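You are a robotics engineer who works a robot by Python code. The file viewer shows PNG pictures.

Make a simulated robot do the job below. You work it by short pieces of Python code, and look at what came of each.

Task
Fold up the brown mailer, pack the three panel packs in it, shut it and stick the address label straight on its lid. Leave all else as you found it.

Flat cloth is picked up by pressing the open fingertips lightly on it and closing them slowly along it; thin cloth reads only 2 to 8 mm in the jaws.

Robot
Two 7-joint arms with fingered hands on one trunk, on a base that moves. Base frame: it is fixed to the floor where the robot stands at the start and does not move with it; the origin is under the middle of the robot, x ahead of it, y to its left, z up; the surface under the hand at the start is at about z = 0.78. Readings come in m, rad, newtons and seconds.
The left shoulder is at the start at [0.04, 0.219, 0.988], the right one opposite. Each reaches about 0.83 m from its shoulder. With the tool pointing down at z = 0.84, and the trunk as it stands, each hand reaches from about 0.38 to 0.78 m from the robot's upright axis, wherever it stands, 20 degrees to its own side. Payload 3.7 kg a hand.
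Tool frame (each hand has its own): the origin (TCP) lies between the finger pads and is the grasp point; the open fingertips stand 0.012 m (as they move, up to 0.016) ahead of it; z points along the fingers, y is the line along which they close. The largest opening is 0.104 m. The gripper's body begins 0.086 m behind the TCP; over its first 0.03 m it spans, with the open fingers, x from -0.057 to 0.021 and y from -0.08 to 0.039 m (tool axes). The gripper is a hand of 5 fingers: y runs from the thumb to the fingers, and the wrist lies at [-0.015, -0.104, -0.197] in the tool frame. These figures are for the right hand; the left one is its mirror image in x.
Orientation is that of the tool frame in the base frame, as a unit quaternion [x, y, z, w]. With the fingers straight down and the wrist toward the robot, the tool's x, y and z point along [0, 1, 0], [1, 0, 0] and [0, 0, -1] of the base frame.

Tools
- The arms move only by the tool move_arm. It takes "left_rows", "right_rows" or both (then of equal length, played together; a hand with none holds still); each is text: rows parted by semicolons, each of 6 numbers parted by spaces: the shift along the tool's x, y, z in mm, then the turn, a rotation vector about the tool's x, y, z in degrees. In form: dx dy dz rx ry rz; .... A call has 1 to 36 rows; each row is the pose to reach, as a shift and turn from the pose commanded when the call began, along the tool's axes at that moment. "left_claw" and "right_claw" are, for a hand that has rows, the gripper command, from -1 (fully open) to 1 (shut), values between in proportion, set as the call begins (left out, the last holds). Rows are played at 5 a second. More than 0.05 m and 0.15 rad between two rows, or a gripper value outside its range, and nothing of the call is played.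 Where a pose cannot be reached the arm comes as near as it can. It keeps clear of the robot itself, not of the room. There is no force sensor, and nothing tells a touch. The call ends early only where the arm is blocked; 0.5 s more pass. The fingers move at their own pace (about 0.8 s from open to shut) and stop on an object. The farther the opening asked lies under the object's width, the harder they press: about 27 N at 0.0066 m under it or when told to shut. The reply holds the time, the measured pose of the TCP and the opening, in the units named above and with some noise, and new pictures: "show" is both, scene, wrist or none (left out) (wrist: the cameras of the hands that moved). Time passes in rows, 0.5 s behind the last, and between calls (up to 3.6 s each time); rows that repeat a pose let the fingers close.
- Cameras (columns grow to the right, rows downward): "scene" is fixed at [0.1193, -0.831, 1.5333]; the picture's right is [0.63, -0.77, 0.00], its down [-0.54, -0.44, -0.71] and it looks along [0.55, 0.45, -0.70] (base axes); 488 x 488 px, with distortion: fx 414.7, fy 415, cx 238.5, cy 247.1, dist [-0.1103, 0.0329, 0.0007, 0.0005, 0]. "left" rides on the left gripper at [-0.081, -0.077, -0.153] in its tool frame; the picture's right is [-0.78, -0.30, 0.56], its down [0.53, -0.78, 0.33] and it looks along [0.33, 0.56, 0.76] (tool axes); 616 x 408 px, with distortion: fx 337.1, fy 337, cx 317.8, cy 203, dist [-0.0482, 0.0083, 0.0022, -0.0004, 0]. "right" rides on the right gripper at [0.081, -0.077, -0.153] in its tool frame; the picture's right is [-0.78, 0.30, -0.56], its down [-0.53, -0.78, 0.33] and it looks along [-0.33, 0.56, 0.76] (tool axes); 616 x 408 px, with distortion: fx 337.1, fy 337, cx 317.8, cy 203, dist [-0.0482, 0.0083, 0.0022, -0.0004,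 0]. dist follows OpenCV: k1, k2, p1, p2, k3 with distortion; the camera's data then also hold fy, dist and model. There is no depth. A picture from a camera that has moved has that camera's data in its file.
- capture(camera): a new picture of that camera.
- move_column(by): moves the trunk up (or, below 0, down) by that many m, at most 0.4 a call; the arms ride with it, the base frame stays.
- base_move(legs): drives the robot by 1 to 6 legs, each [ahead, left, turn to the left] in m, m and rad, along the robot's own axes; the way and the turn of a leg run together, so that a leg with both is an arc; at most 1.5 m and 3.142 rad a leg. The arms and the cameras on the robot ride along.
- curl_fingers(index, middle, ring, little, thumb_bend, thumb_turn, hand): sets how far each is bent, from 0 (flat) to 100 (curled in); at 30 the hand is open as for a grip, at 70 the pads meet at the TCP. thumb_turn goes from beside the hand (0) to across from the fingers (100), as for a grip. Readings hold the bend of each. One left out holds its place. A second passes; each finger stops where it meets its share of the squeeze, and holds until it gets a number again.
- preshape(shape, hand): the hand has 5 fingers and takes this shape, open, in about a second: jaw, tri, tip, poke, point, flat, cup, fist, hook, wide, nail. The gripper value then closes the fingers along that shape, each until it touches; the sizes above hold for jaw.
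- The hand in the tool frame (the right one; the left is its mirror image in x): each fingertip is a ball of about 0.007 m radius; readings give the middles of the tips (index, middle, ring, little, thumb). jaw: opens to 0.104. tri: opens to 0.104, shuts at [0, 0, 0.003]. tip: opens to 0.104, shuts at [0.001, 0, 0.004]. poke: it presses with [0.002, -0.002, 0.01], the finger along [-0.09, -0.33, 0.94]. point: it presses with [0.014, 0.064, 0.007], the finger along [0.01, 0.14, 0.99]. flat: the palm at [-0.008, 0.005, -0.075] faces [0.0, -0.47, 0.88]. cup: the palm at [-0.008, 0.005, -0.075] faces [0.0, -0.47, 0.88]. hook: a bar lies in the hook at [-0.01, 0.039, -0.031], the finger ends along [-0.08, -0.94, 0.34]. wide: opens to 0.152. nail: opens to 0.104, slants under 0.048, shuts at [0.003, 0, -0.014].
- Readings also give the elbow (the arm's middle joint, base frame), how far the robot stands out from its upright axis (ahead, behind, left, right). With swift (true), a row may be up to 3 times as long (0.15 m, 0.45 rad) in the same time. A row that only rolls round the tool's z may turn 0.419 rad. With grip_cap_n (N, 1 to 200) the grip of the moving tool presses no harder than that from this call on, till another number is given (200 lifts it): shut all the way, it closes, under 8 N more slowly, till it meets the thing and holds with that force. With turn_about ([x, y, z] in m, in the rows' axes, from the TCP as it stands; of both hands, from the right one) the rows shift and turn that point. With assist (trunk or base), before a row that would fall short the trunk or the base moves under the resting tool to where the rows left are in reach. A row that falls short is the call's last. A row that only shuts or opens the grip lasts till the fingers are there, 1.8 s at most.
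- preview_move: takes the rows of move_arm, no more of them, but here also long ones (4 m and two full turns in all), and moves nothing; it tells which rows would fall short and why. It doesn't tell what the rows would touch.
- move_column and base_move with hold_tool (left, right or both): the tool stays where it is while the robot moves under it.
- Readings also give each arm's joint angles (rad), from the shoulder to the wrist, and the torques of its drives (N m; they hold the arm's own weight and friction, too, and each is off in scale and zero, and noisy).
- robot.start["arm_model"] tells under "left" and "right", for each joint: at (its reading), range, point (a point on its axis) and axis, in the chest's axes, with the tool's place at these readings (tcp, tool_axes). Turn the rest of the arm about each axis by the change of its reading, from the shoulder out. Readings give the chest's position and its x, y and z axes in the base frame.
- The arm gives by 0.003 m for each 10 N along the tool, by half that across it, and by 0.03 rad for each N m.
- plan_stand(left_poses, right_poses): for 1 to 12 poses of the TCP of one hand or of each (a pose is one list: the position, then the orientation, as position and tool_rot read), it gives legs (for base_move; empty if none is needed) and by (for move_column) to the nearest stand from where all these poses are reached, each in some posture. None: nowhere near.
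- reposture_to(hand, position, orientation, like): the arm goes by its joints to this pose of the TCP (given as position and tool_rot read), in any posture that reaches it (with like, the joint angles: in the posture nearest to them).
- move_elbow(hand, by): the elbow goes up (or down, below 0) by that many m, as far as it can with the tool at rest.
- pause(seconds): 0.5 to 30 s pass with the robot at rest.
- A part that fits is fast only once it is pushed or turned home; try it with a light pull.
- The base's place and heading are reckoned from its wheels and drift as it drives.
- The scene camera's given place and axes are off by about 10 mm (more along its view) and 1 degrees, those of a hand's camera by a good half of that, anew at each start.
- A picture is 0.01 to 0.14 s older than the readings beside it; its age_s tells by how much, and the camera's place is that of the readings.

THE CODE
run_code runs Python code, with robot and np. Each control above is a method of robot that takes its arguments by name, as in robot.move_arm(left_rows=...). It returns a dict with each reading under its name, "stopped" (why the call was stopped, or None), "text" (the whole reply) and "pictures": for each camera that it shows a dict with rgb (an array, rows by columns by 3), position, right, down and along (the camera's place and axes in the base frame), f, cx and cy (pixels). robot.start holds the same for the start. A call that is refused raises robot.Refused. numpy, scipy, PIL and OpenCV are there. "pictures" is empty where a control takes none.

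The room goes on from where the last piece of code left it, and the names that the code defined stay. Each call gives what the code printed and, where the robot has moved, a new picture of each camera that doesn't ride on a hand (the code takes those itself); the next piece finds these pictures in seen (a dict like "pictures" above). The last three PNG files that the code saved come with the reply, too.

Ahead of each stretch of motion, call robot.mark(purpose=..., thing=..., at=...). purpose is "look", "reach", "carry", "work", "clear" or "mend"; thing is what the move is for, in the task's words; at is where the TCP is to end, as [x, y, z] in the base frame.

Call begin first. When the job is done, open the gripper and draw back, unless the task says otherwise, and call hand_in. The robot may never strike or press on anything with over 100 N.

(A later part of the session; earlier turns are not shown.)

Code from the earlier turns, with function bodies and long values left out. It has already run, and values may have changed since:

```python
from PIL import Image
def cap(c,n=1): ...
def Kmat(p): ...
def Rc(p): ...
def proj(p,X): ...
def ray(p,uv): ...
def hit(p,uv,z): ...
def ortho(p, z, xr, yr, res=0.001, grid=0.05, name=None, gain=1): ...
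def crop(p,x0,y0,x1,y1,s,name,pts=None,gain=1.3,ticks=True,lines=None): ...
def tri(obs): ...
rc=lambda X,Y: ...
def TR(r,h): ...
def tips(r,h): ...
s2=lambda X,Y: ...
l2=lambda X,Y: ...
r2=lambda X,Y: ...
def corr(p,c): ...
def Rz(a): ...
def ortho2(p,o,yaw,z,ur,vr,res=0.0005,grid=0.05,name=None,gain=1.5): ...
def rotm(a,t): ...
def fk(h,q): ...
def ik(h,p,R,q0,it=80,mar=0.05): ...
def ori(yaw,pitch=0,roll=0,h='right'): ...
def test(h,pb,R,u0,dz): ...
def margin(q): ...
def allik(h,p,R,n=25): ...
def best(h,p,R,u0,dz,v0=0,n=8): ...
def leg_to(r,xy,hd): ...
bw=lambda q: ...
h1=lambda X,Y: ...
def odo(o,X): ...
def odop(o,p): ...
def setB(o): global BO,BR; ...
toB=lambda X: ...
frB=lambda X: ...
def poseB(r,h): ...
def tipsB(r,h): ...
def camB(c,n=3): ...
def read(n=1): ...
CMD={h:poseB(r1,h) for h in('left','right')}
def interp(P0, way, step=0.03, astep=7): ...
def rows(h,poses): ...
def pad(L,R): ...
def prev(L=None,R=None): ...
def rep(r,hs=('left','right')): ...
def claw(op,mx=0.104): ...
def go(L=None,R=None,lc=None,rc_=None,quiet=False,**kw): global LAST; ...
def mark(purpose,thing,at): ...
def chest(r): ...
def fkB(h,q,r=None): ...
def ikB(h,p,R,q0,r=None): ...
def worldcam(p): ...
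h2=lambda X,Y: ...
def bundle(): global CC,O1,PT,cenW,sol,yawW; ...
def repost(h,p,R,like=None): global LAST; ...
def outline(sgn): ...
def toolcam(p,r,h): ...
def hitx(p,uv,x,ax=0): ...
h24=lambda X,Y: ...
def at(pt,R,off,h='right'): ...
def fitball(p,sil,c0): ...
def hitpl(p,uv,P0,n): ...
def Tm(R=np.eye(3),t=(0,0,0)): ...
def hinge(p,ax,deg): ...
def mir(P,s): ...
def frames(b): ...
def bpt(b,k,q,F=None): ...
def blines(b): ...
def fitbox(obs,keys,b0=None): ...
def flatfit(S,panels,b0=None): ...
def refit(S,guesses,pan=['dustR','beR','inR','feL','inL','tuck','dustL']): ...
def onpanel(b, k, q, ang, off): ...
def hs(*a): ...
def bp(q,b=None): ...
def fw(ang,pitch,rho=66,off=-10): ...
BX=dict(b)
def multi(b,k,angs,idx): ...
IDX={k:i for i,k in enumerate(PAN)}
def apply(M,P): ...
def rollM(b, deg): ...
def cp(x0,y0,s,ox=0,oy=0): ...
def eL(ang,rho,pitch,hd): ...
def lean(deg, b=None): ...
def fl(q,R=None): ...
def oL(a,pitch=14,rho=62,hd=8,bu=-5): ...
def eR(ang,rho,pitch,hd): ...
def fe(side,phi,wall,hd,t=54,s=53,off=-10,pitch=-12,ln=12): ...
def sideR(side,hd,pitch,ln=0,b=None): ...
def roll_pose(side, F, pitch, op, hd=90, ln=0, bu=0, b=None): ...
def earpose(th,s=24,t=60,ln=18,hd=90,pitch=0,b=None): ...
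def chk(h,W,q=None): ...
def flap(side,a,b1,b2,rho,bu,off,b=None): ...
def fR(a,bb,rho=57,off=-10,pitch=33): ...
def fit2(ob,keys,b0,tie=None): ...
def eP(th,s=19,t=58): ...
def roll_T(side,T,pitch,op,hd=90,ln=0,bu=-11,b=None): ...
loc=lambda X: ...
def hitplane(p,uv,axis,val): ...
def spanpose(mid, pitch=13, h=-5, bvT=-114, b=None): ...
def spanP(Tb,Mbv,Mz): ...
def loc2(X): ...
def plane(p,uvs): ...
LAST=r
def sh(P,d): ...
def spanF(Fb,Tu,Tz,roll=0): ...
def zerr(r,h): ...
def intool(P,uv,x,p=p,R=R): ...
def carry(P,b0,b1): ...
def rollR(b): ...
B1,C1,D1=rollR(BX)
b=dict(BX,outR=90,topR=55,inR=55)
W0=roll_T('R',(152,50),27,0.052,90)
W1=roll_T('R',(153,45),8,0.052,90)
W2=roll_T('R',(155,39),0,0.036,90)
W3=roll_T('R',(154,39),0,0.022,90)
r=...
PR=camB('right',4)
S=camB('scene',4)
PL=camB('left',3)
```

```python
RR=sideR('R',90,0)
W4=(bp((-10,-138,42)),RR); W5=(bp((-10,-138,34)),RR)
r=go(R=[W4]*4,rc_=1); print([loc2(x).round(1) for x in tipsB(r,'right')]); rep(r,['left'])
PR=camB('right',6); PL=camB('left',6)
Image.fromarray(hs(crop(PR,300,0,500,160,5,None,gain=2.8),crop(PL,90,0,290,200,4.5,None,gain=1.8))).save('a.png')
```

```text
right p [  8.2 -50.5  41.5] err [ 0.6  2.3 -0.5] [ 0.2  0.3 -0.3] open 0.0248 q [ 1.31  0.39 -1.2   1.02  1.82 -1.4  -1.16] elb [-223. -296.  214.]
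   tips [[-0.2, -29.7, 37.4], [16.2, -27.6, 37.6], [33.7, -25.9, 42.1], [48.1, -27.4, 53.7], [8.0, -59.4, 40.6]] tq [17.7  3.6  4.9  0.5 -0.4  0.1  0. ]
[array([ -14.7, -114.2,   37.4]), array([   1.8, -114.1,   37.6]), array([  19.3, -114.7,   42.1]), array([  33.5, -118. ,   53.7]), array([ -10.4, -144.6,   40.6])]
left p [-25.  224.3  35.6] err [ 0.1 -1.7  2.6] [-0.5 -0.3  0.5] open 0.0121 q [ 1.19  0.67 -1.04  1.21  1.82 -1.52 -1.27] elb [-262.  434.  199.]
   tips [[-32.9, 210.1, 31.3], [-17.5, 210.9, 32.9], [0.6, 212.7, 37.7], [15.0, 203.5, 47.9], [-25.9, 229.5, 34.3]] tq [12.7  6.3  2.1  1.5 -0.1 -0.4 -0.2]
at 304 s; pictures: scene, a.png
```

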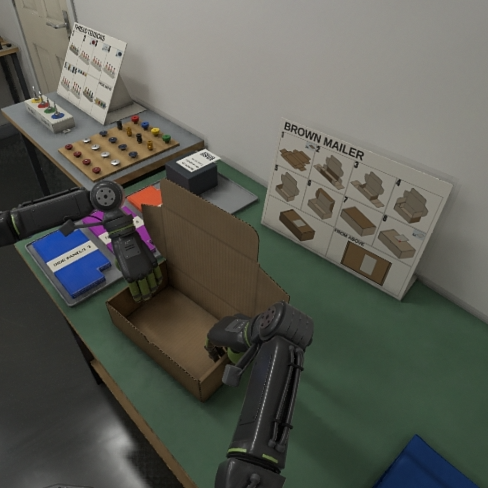

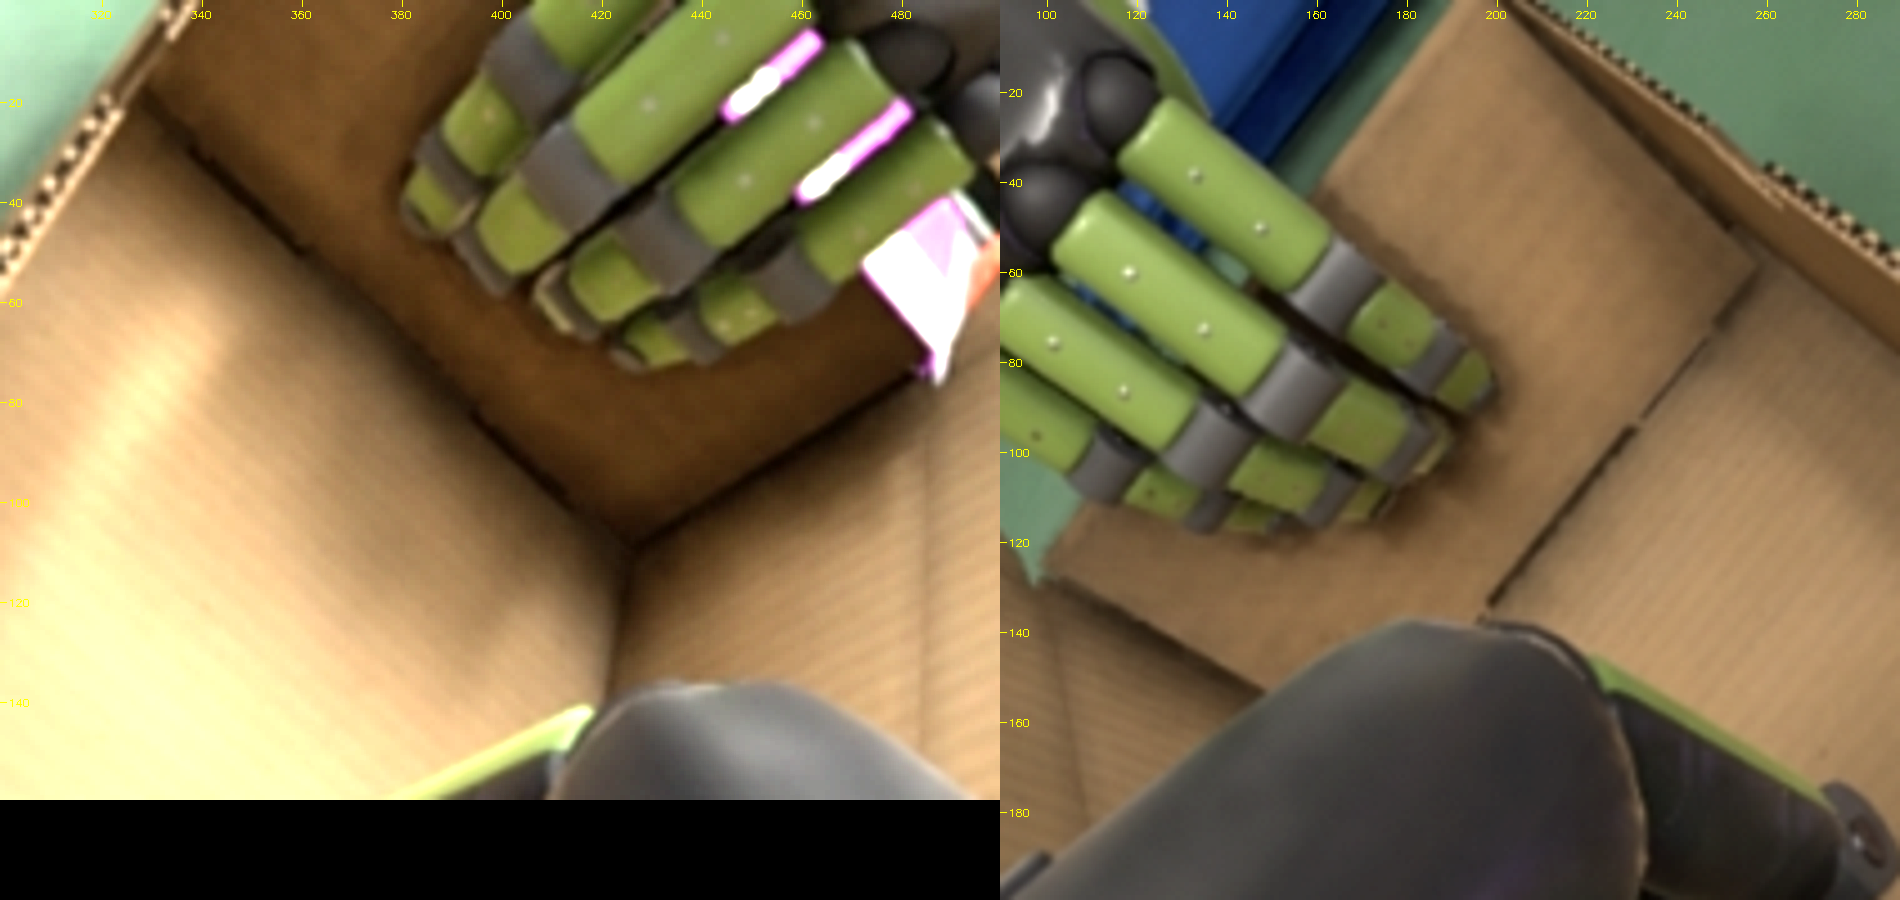

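```python
W6=(bp((-10,-143,44)),sideR('R',90,6))
r=go(R=interp(CMD['right'],[W6+(3,)])+[W6]); print([loc2(x).round(1) for x in tipsB(r,'right')]); rep(r,['left'])
PL=camB('left',6)
crop(PL,90,0,290,200,4.5,'a.png',gain=1.8)
```

```text
right p [  7.7 -56.8  40.9] err [-0.5  0.9 -3.1] [-0.2  0.2 -0.1] open 0.0169 q [ 1.29  0.42 -1.18  1.    1.91 -1.39 -1.23] elb [-227. -302.  211.]
   tips [[-1.2, -42.1, 39.8], [16.4, -39.7, 38.9], [32.3, -36.1, 42.5], [47.3, -36.9, 55.5], [6.7, -60.0, 41.3]] tq [18.3  2.2  5.5  0.8  0.6  0.5  0.1]
[array([ -17.3, -126.3,   39.8]), array([   0.4, -126.2,   38.9]), array([  16.6, -124.7,   42.5]), array([  31.5, -127.3,   55.5]), array([ -11.8, -145.1,   41.3])]
left p [-23.2 222.7  34.9] err [ 1.9 -3.3  1.9] [-0.3 -0.2  0.2] open 0.0121 q [ 1.19  0.67 -1.05  1.21  1.81 -1.52 -1.27] elb [-265.  430.  196.]
   tips [[-31.1, 208.6, 30.6], [-15.7, 209.3, 32.2], [2.3, 211.0, 36.9], [16.8, 201.7, 47.1], [-24.1, 227.9, 33.6]] tq [12.8  6.8  2.   0.9 -0.2 -0.5 -0.3]
at 305 s; pictures: scene, a.png
```

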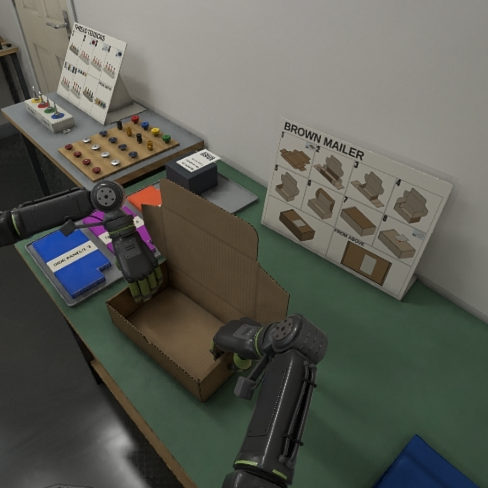

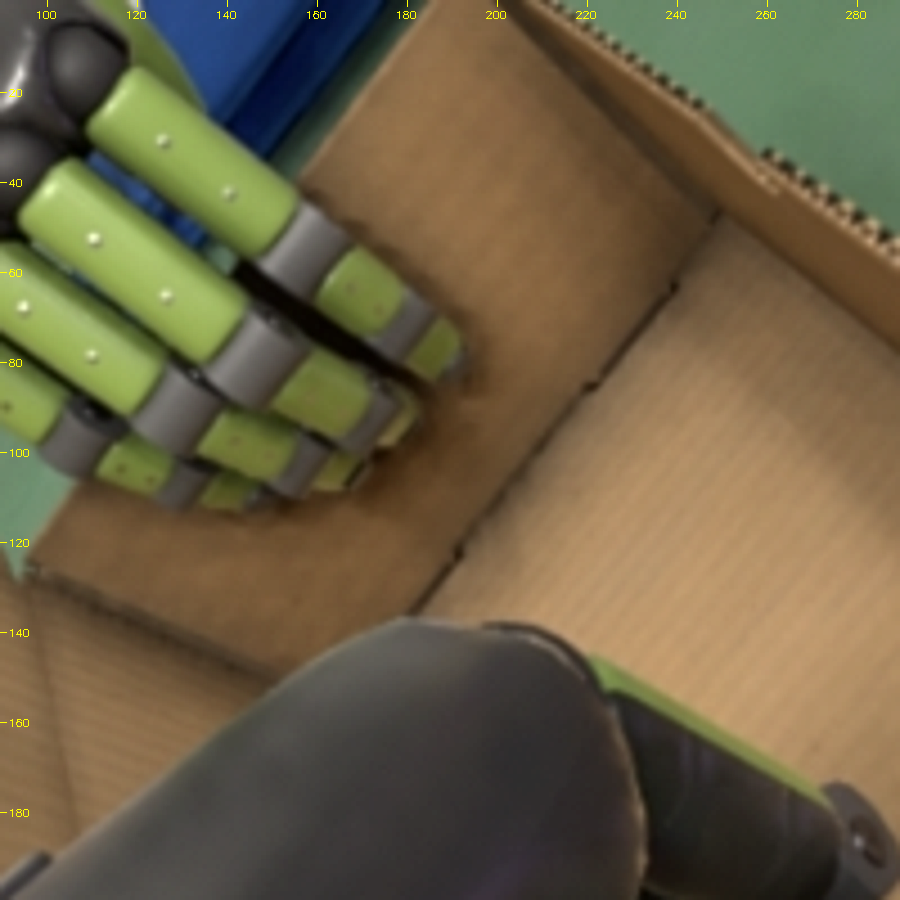

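```python
W7=(bp((-10,-141,33)),sideR('R',90,-1))
Lc=CMD['left']; L7=(Lc[0]+[0,-0.002,-0.003],Lc[1])
r=go(R=interp(CMD['right'],[W7+(3,)]),L=interp(Lc,[L7+(3,)])); print([loc2(x).round(1) for x in tipsB(r,'right')]); print([loc2(x).round(1) for x in tipsB(r,'left')])
PR=camB('right',8); PL=camB('left',8)
Image.fromarray(hs(crop(PR,300,0,500,160,5,None,gain=2.8),crop(PL,90,0,290,200,4.5,None,gain=1.8))).save('a.png')
```

```text
left p [-23.2 222.3  34.6] err [ 1.9 -1.7  4.6] [-0.4 -0.5  0.5] open 0.0121 q [ 1.19  0.66 -1.05  1.21  1.81 -1.52 -1.27] elb [-266.  432.  198.]
   tips [[-31.1, 208.1, 30.3], [-15.7, 208.9, 31.9], [2.3, 210.7, 36.7], [16.8, 201.5, 47.0], [-24.1, 227.5, 33.3]] tq [11.   2.9  0.7  1.3 -0.1 -0.5 -0.3]
right p [  8.7 -55.1  38. ] err [0.8 0.6 5. ] [ 0.6 -0.  -0.3] open 0.016 q [ 1.32  0.4  -1.23  1.02  1.83 -1.38 -1.17] elb [-222. -294.  221.]
   tips [[0.8, -40.1, 34.9], [17.3, -39.2, 34.5], [33.0, -35.5, 38.5], [48.8, -35.4, 50.9], [7.9, -59.6, 39.4]] tq [13.3 -0.2  2.2  0.1 -0.6  0.8  0. ]
[array([ -15. , -124.6,   34.9]), array([   1.5, -125.8,   34.5]), array([  17.5, -124.1,   38.5]), array([  33.1, -126.1,   50.9]), array([ -10.5, -144.8,   39.4])]
[array([-14.8, 125.7,  30.3]), array([  0.5, 124.5,  31.9]), array([ 18.6, 124. ,  36.7]), array([ 31.7, 112.9,  47. ]), array([ -5.5, 144. ,  33.3])]
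at 306 s; pictures: scene, a.png
```

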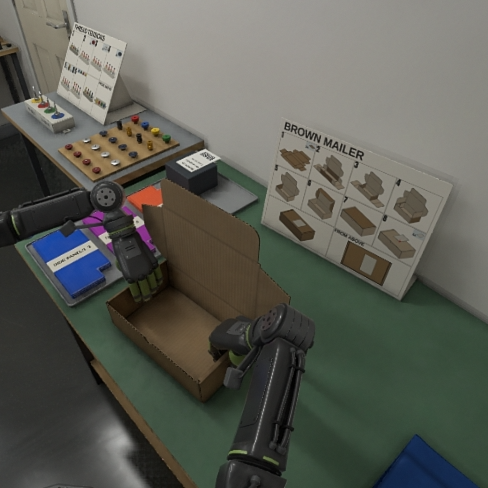

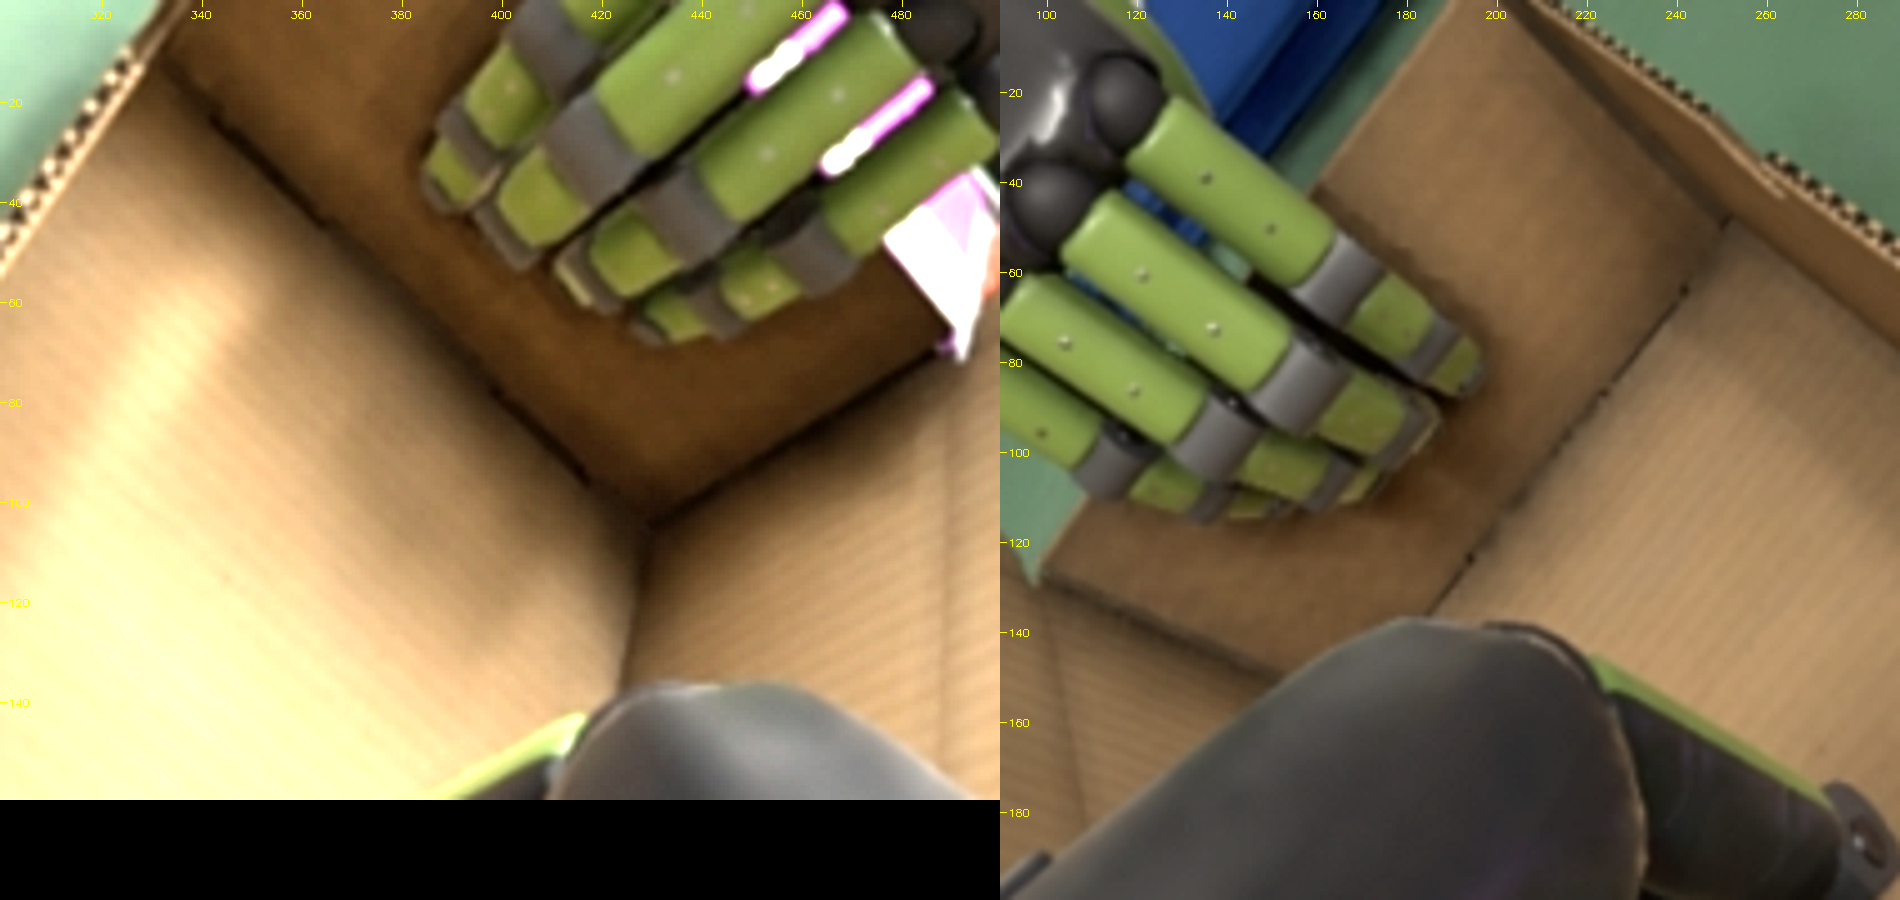

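```python
pl=poseB(LAST,'left')[0]; pr=poseB(LAST,'right')[0]; print(loc2(pl),loc2(pr))
BN=dict(BX,u=50,v=112,yaw=0)
Lu=(np.r_[pl[:2],0.038],CMD['left'][1]); Ru=(np.r_[pr[:2],0.0415],CMD['right'][1])
LN=(carry(Lu,BX,BN)[0],ori(-97,0,0,'left')); RN=carry(Ru,BX,BN)
Lp=[Lu]+interp(Lu,[LN+(5,)]); Rp=[Ru]+interp(Ru,[RN+(5,)])
Lp+=[(LN[0]+[0,0,-0.002],LN[1])]; Rp+=[(RN[0]+[0,0,-0.002],RN[1])]
mark('carry','mailer',LN[0]); prev(L=Lp,R=Rp)
r=go(L=Lp,R=Rp); BX.update(BN,outR=90,topR=90,inR=90)
print([loc2(x).round(1) for x in tipsB(r,'right')]); print([loc2(x).round(1) for x in tipsB(r,'left')])
S=camB('scene',6)
crop(S,60,130,360,430,4,'a.png',gain=1.6,lines=blines(BX))
```

```text
[ -5.246 138.744  34.646] [  -9.123 -140.505   38.046]
every row is in reach
left fingertips at the last pose, as now bent (base frame): [[0.506, -0.26, 0.815], [0.522, -0.261, 0.817], [0.54, -0.261, 0.821], [0.554, -0.271, 0.831], [0.516, -0.242, 0.818]]
right fingertips at the last pose, as now bent (base frame): [[0.469, -0.507, 0.819], [0.486, -0.509, 0.819], [0.502, -0.511, 0.823], [0.517, -0.514, 0.835], [0.471, -0.526, 0.824]]
left p [ 45.3 249.2  35.2] err [ 0.6 -1.6 -0.8] [ 0.2  0.  -0.2] open 0.0114 q [ 1.33  0.45 -1.05  0.65  1.75 -1.61 -1.52] elb [-223.  371.  227.]
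   tips [[36.9, 238.3, 32.5], [53.5, 236.2, 32.3], [70.5, 236.7, 35.9], [86.4, 230.2, 47.1], [47.6, 255.0, 34.4]] tq [16.8  0.8  2.2  3.5  1.6 -0.2 -0.1]
right p [ 42.9 -28.6  39.3] err [ 2.  -0.1 -0.2] [ 0.1  0.2 -0.4] open 0.0145 q [ 1.36  0.28 -1.23  0.84  1.79 -1.34 -1.1 ] elb [-210. -258.  226.]
   tips [[37.0, -12.7, 36.1], [53.5, -13.9, 35.7], [69.5, -12.2, 39.5], [85.9, -13.6, 51.4], [42.1, -32.5, 39.4]] tq [17.2 -0.5  4.   1.7  0.6  0.4  0.1]
[array([ -13. , -124.7,   36.1]), array([   3.5, -125.9,   35.7]), array([  19.5, -124.2,   39.5]), array([  35.9, -125.6,   51.4]), array([  -7.9, -144.5,   39.4])]
[array([-13.1, 126.3,  32.5]), array([  3.5, 124.2,  32.3]), array([ 20.5, 124.7,  35.9]), array([ 36.4, 118.2,  47.1]), array([ -2.4, 143. ,  34.4])]
at 308 s; pictures: scene, a.png
```

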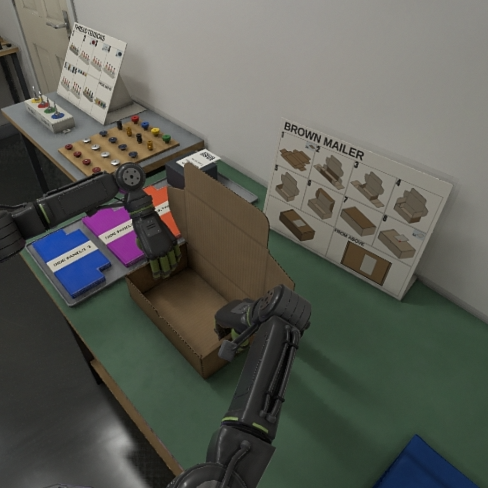

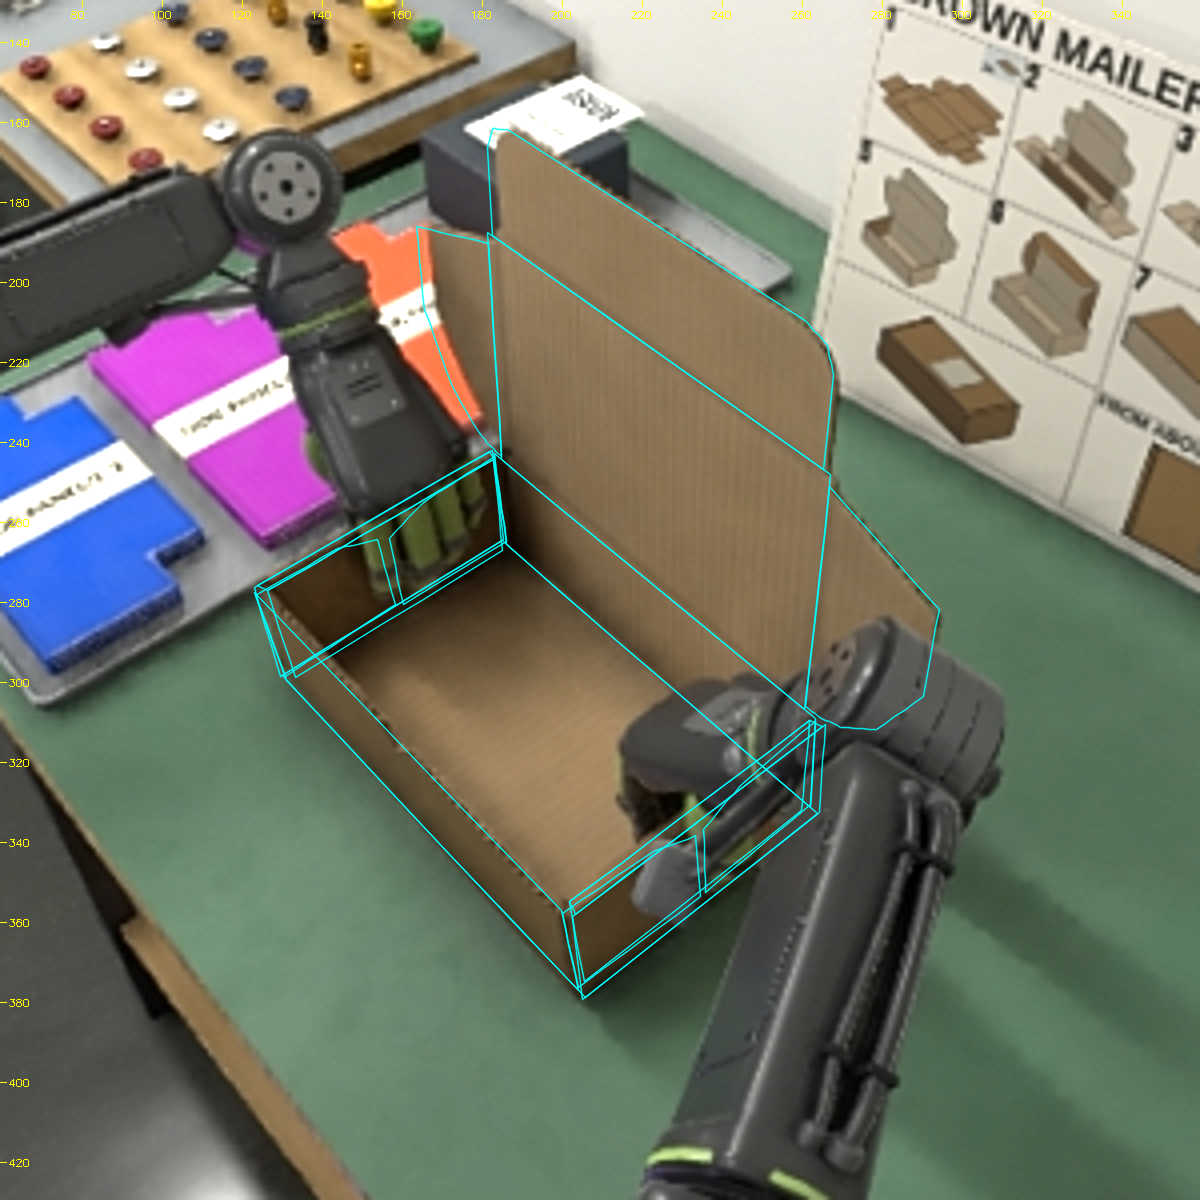

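```python
S=camB('scene',16); print(S['position'])
a=ortho2(S,np.zeros(3),0,0.020,(-0.19,0.20),(0.28,0.63),res=0.0004,name='a.png',gain=1.5)
crop(S,20,220,130,315,10,'b.png',gain=1.8)
Lh=(np.array([-0.070,0.452,0.105]),ori(0,0,0,'left'))
Lup=(CMD['left'][0]+[0,0.003,0.075],CMD['left'][1]); Rup=(CMD['right'][0]+[0,0.003,0.07],CMD['right'][1])
Rsb=(np.array([-0.03,-0.22,0.11]),ori(35,20))
Lp=[(CMD['left'][0]+[0,-0.003,0.003],CMD['left'][1])]*2+interp(CMD['left'],[Lup+(2,),Lh+(12,)])
Rp=[(CMD['right'][0]+[0,0.003,0.003],CMD['right'][1])]*2+interp(CMD['right'],[Rup+(2,),Rsb+(9,)])
chk('left',Lp[::3]+Lp[-1:]); chk('right',Rp[::3]+Rp[-1:]); prev(L=Lp,R=Rp)
```

```text
[-0.258 -0.374  0.741]
[ 45. 248.  39.] [ 1.33  0.45 -1.05  0.66  1.75 -1.61 -1.51] e 0.0001 m 0.39 elb [-220.  375.  224.]
[ 45. 254. 111.] [ 1.45  0.46 -1.04  0.67  1.77 -1.72 -1.43] e 0.0001 m 0.29 elb [-216.  379.  258.]
[ 16. 303. 109.] [ 1.3   0.8  -0.98  1.18  1.76 -1.47 -0.94] e 0.0001 m 0.53 elb [-278.  469.  232.]
[-13. 353. 108.] [ 1.2   1.06 -0.96  1.49  1.66 -1.26 -0.49] e 0.0000 m 0.75 elb [-343.  523.  233.]
[-41. 402. 106.] [ 1.14  1.28 -0.98  1.72  1.49 -1.12 -0.02] e 0.0000 m 0.80 elb [-403.  554.  249.]
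[-70. 452. 105.] [ 1.11  1.44 -1.    1.87  1.27 -1.11  0.47] e 0.0000 m 0.64 elb [-448.  567.  267.]
[-70. 452. 105.] [ 1.11  1.44 -1.    1.87  1.27 -1.11  0.47] e 0.0000 m 0.64 elb [-448.  567.  267.]
[ 41. -26.  42.] [ 1.36  0.28 -1.23  0.85  1.79 -1.34 -1.1 ] e 0.0000 m 0.67 elb [-208. -254.  227.]
[ 41. -26. 110.] [ 1.47  0.28 -1.21  0.86  1.82 -1.43 -1.03] e 0.0000 m 0.58 elb [-203. -255.  261.]
[ 17. -90. 110.] [ 1.35  0.66 -1.16  1.37  1.76 -1.16 -0.67] e 0.0001 m 0.85 elb [-257. -365.  236.]
[  -6. -155.  110.] [ 1.24  0.97 -1.13  1.69  1.65 -0.9  -0.36] e 0.0000 m 0.82 elb [-329. -437.  230.]
[ -30. -220.  110.] [ 1.12  1.26 -1.12  1.92  1.45 -0.64  0.01] e 0.0000 m 0.60 elb [-407. -480.  243.]
[ -30. -220.  110.] [ 1.12  1.26 -1.12  1.92  1.45 -0.64  0.01] e 0.0000 m 0.60 elb [-407. -480.  243.]
every row is in reach
left fingertips at the last pose, as now bent (base frame): [[0.441, -0.04, 0.885], [0.443, -0.024, 0.886], [0.442, -0.006, 0.889], [0.448, 0.009, 0.9], [0.424, -0.03, 0.887]]
right fingertips at the last pose, as now bent (base frame): [[0.386, -0.69, 0.895], [0.394, -0.705, 0.895], [0.401, -0.72, 0.899], [0.403, -0.736, 0.909], [0.372, -0.703, 0.892]]
at 308 s; pictures: scene, a.png, b.png
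```

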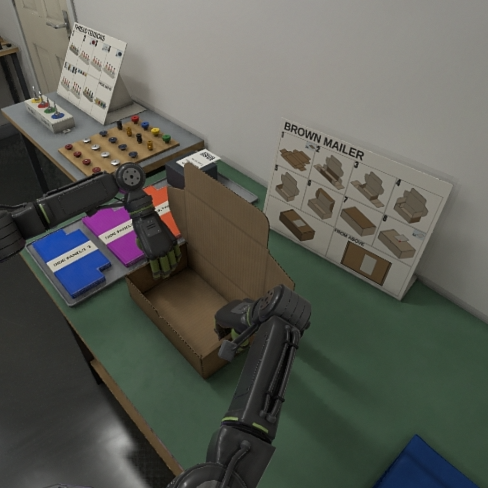

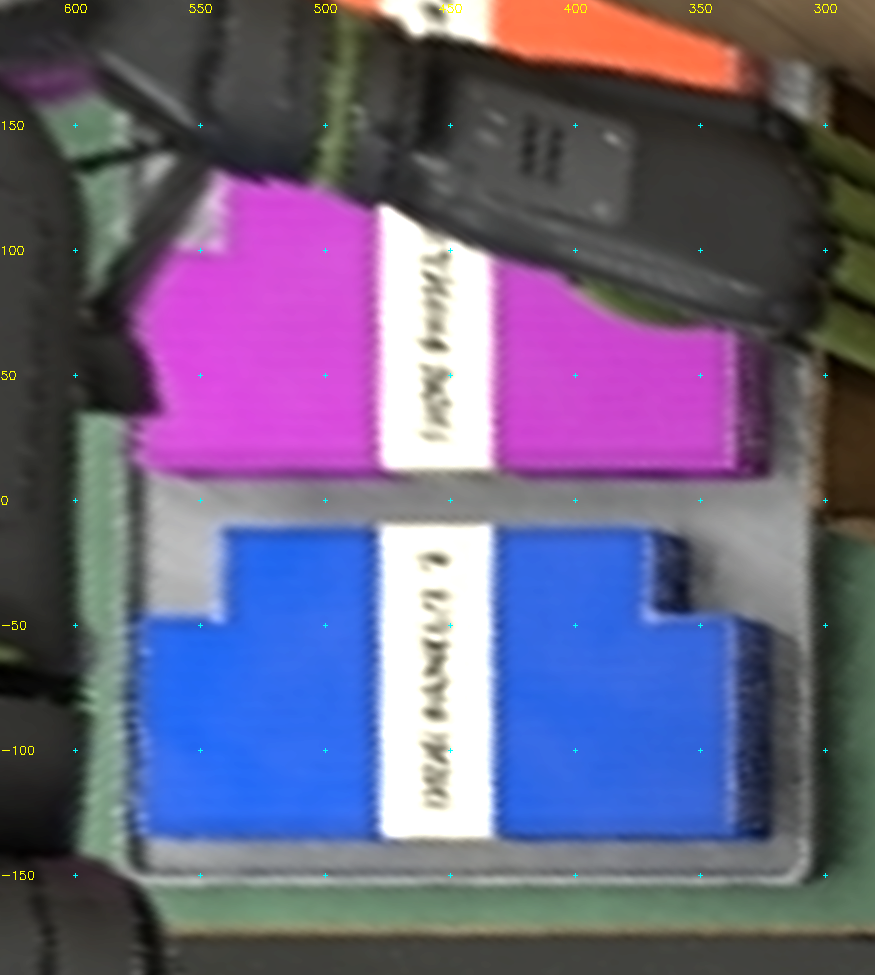

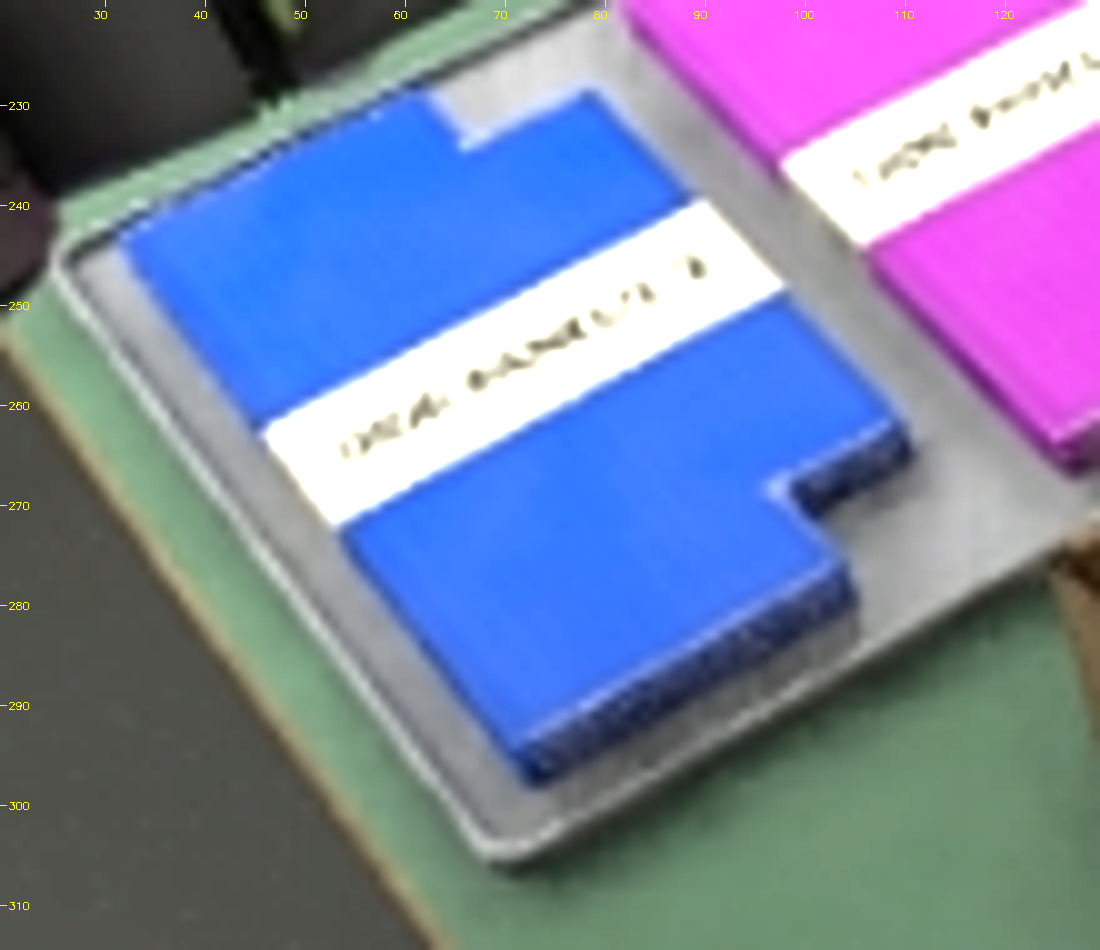

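```python
mark('reach','blue panel pack',Lh[0]-[0,0,0.09])
r=go(L=Lp[1:],R=Rp[1:],lc=claw(0.04),rc_=claw(0.04))
r=robot.preshape(shape='wide',hand='left'); LAST=r; print(r['left_fingertips'],r['left_opening'],r['left_bend']); rep(r,['left'])
S=camB('scene',12); PL=camB('left',6)
crop(S,10,130,330,400,3.6,'a.png',gain=1.6,lines=blines(BX))
crop(PL,0,0,616,408,2,'b.png',gain=1.3,pts=tipsB(LAST,'left'))
```

```text
STOPPED stopped in row 8 (left hand): the arm was blocked; the commanded pose is now the measured one
left p [ 12.8 263.3 112.4] err [  82.8 -188.7    7.4] [ -1.2  -1.6 -77.5] open 0.0662 q [ 1.29  0.75 -0.97  1.22  1.78 -1.47 -0.93] elb [-272.  454.  230.]
   tips [[16.2, 223.1, 109.4], [30.8, 225.7, 109.6], [48.2, 227.1, 112.6], [63.4, 232.8, 125.9], [4.7, 300.6, 108.2]] tq [16.4 26.8  4.4 -6.  -4.6 -0.9 -0.2]
right p [ 11.9 -53.3 113. ] err [ 41.9 166.7   3. ] [-12.    6.6  39.5] open 0.0454 q [ 1.36  0.59 -1.18  1.37  1.76 -1.16 -0.66] elb [-246. -349.  237.]
   tips [[13.8, -24.0, 112.2], [30.1, -24.8, 113.0], [47.3, -32.6, 117.6], [60.9, -36.5, 129.6], [4.6, -79.7, 106.4]] tq [16.6 15.6  5.3 -5.  -3.4 -2.2 -0.1]
[[-0.0064, 0.081, -0.0134], [0.0108, 0.0823, -0.0131], [0.0282, 0.0799, -0.0136], [0.0447, 0.0743, -0.0333], [0.001, -0.0826, -0.0139]] 0.15 [16.0, 16.0, 16.0, 5.0, 0.0, 100.0]
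left p [ 11.7 275.9 112.7] err [  81.7 -176.1    7.7] [ -0.7  -1.4 -75.3] open 0.15 q [ 1.28  0.77 -0.96  1.22  1.77 -1.46 -0.92] elb [-277.  461.  229.]
   tips [[25.9, 196.3, 128.1], [42.9, 199.4, 127.9], [59.1, 206.1, 128.4], [73.4, 216.1, 148.0], [-8.4, 356.4, 124.6]] tq [15.1  4.4  3.9  2.5  1.   0.4 -0.1]
at 311 s; pictures: scene, a.png, b.png
```

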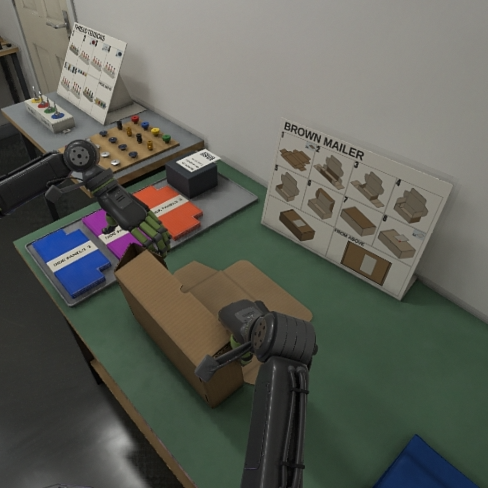

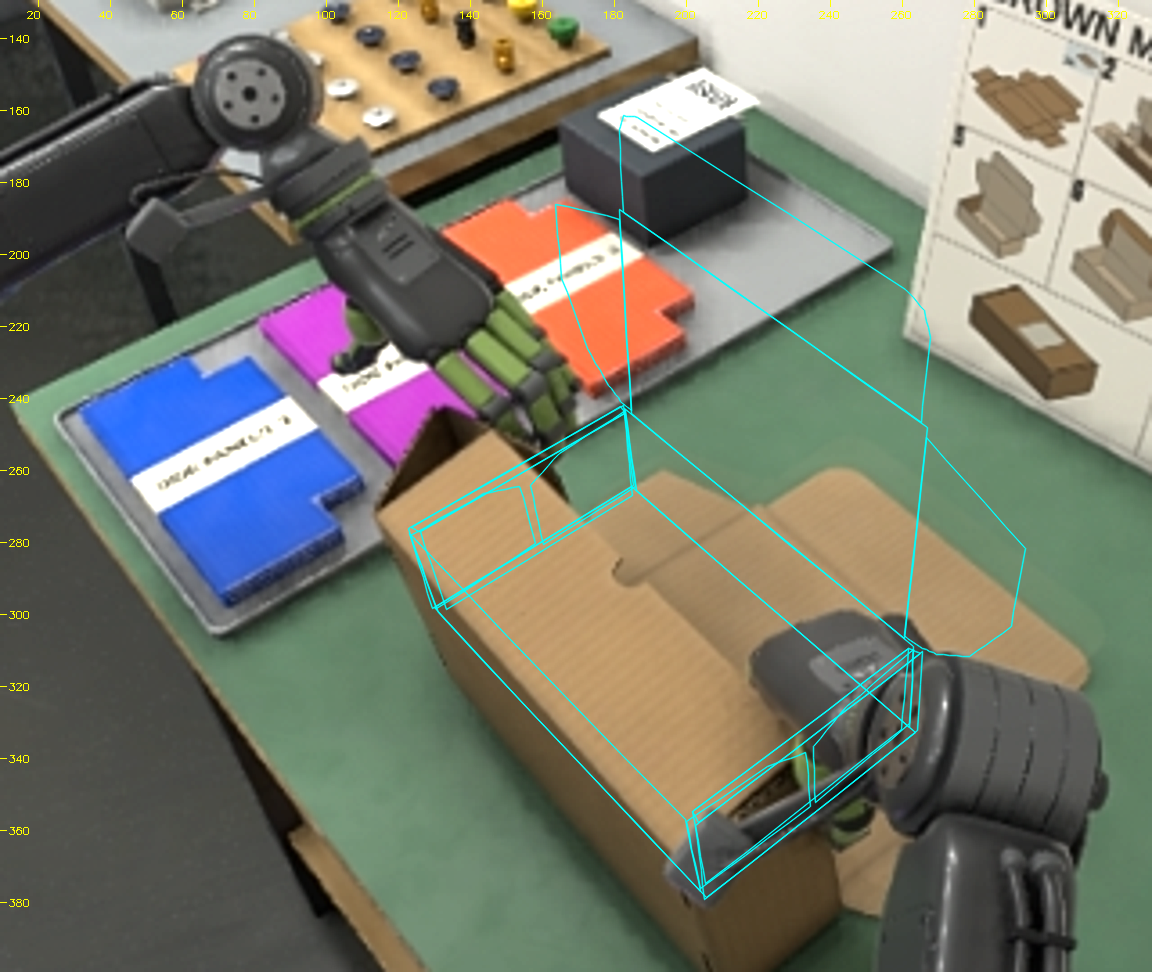

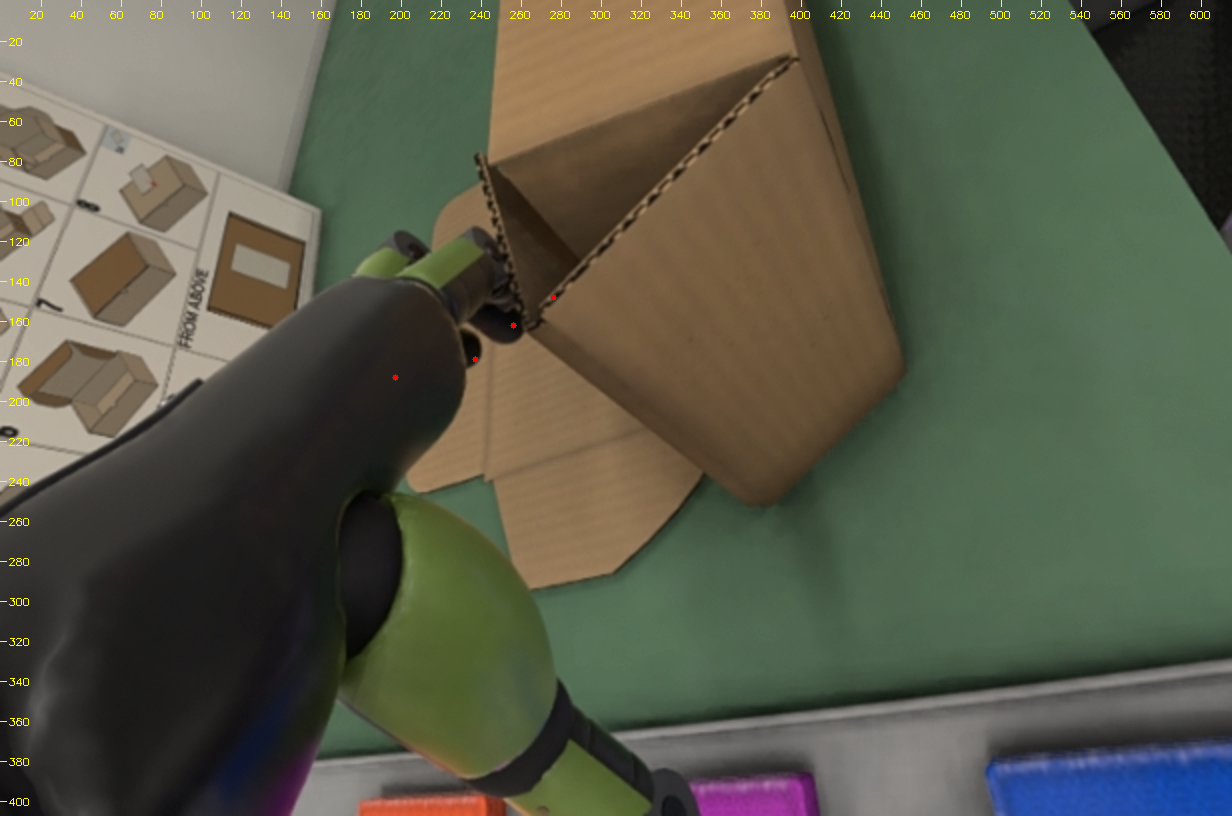

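```python
for h in ('left','right'): CMD[h]=poseB(LAST,h)
rep(LAST); print(LAST['text'][:300])
S=camB('scene',12); PL=camB('left',6); PR=camB('right',6)
crop(S,100,220,330,420,6,'a.png',gain=1.7)
crop(PR,0,0,616,408,2,'b.png',gain=1.6,pts=tipsB(LAST,'right'))
crop(PL,180,0,480,300,4,'c.png',gain=1.8)
```

```text
left p [ 11.7 275.9 112.7] err [0. 0. 0.] [0. 0. 0.] open 0.15 q [ 1.28  0.77 -0.96  1.22  1.77 -1.46 -0.92] elb [-277.  461.  229.]
   tips [[25.9, 196.3, 128.1], [42.9, 199.4, 127.9], [59.1, 206.1, 128.4], [73.4, 216.1, 148.0], [-8.4, 356.4, 124.6]] tq [15.1  4.4  3.9  2.5  1.   0.4 -0.1]
right p [ 13.2 -65.6 112.5] err [0. 0. 0.] [0. 0. 0.] open 0.0325 q [ 1.36  0.62 -1.17  1.38  1.76 -1.15 -0.65] elb [-253. -356.  236.]
   tips [[13.5, -48.3, 111.8], [26.3, -60.6, 117.9], [44.6, -57.8, 117.8], [62.6, -50.2, 129.2], [5.9, -91.1, 106.2]] tq [16.2  0.6  6.3  1.2  0.4  0.8  0.1]
t: 311.3
left_position: [0.4856, -0.2162, 0.8971]
left_tool_rot: [0.998, 0.059, 0.003, 0.012]
left_opening: 0.15
left_shape: wide
left_bend: [16.0, 16.0, 16.0, 5.0, 0.0, 100.0]
left_fingertips: [[-0.0064, 0.081, -0.0134], [0.0108, 0.0823, -0.0131], [0.0282, 0.0799, -0.0136], [0.0447, 0.0743, -0.0333
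at 311 s; pictures: a.png, b.png, c.png
```

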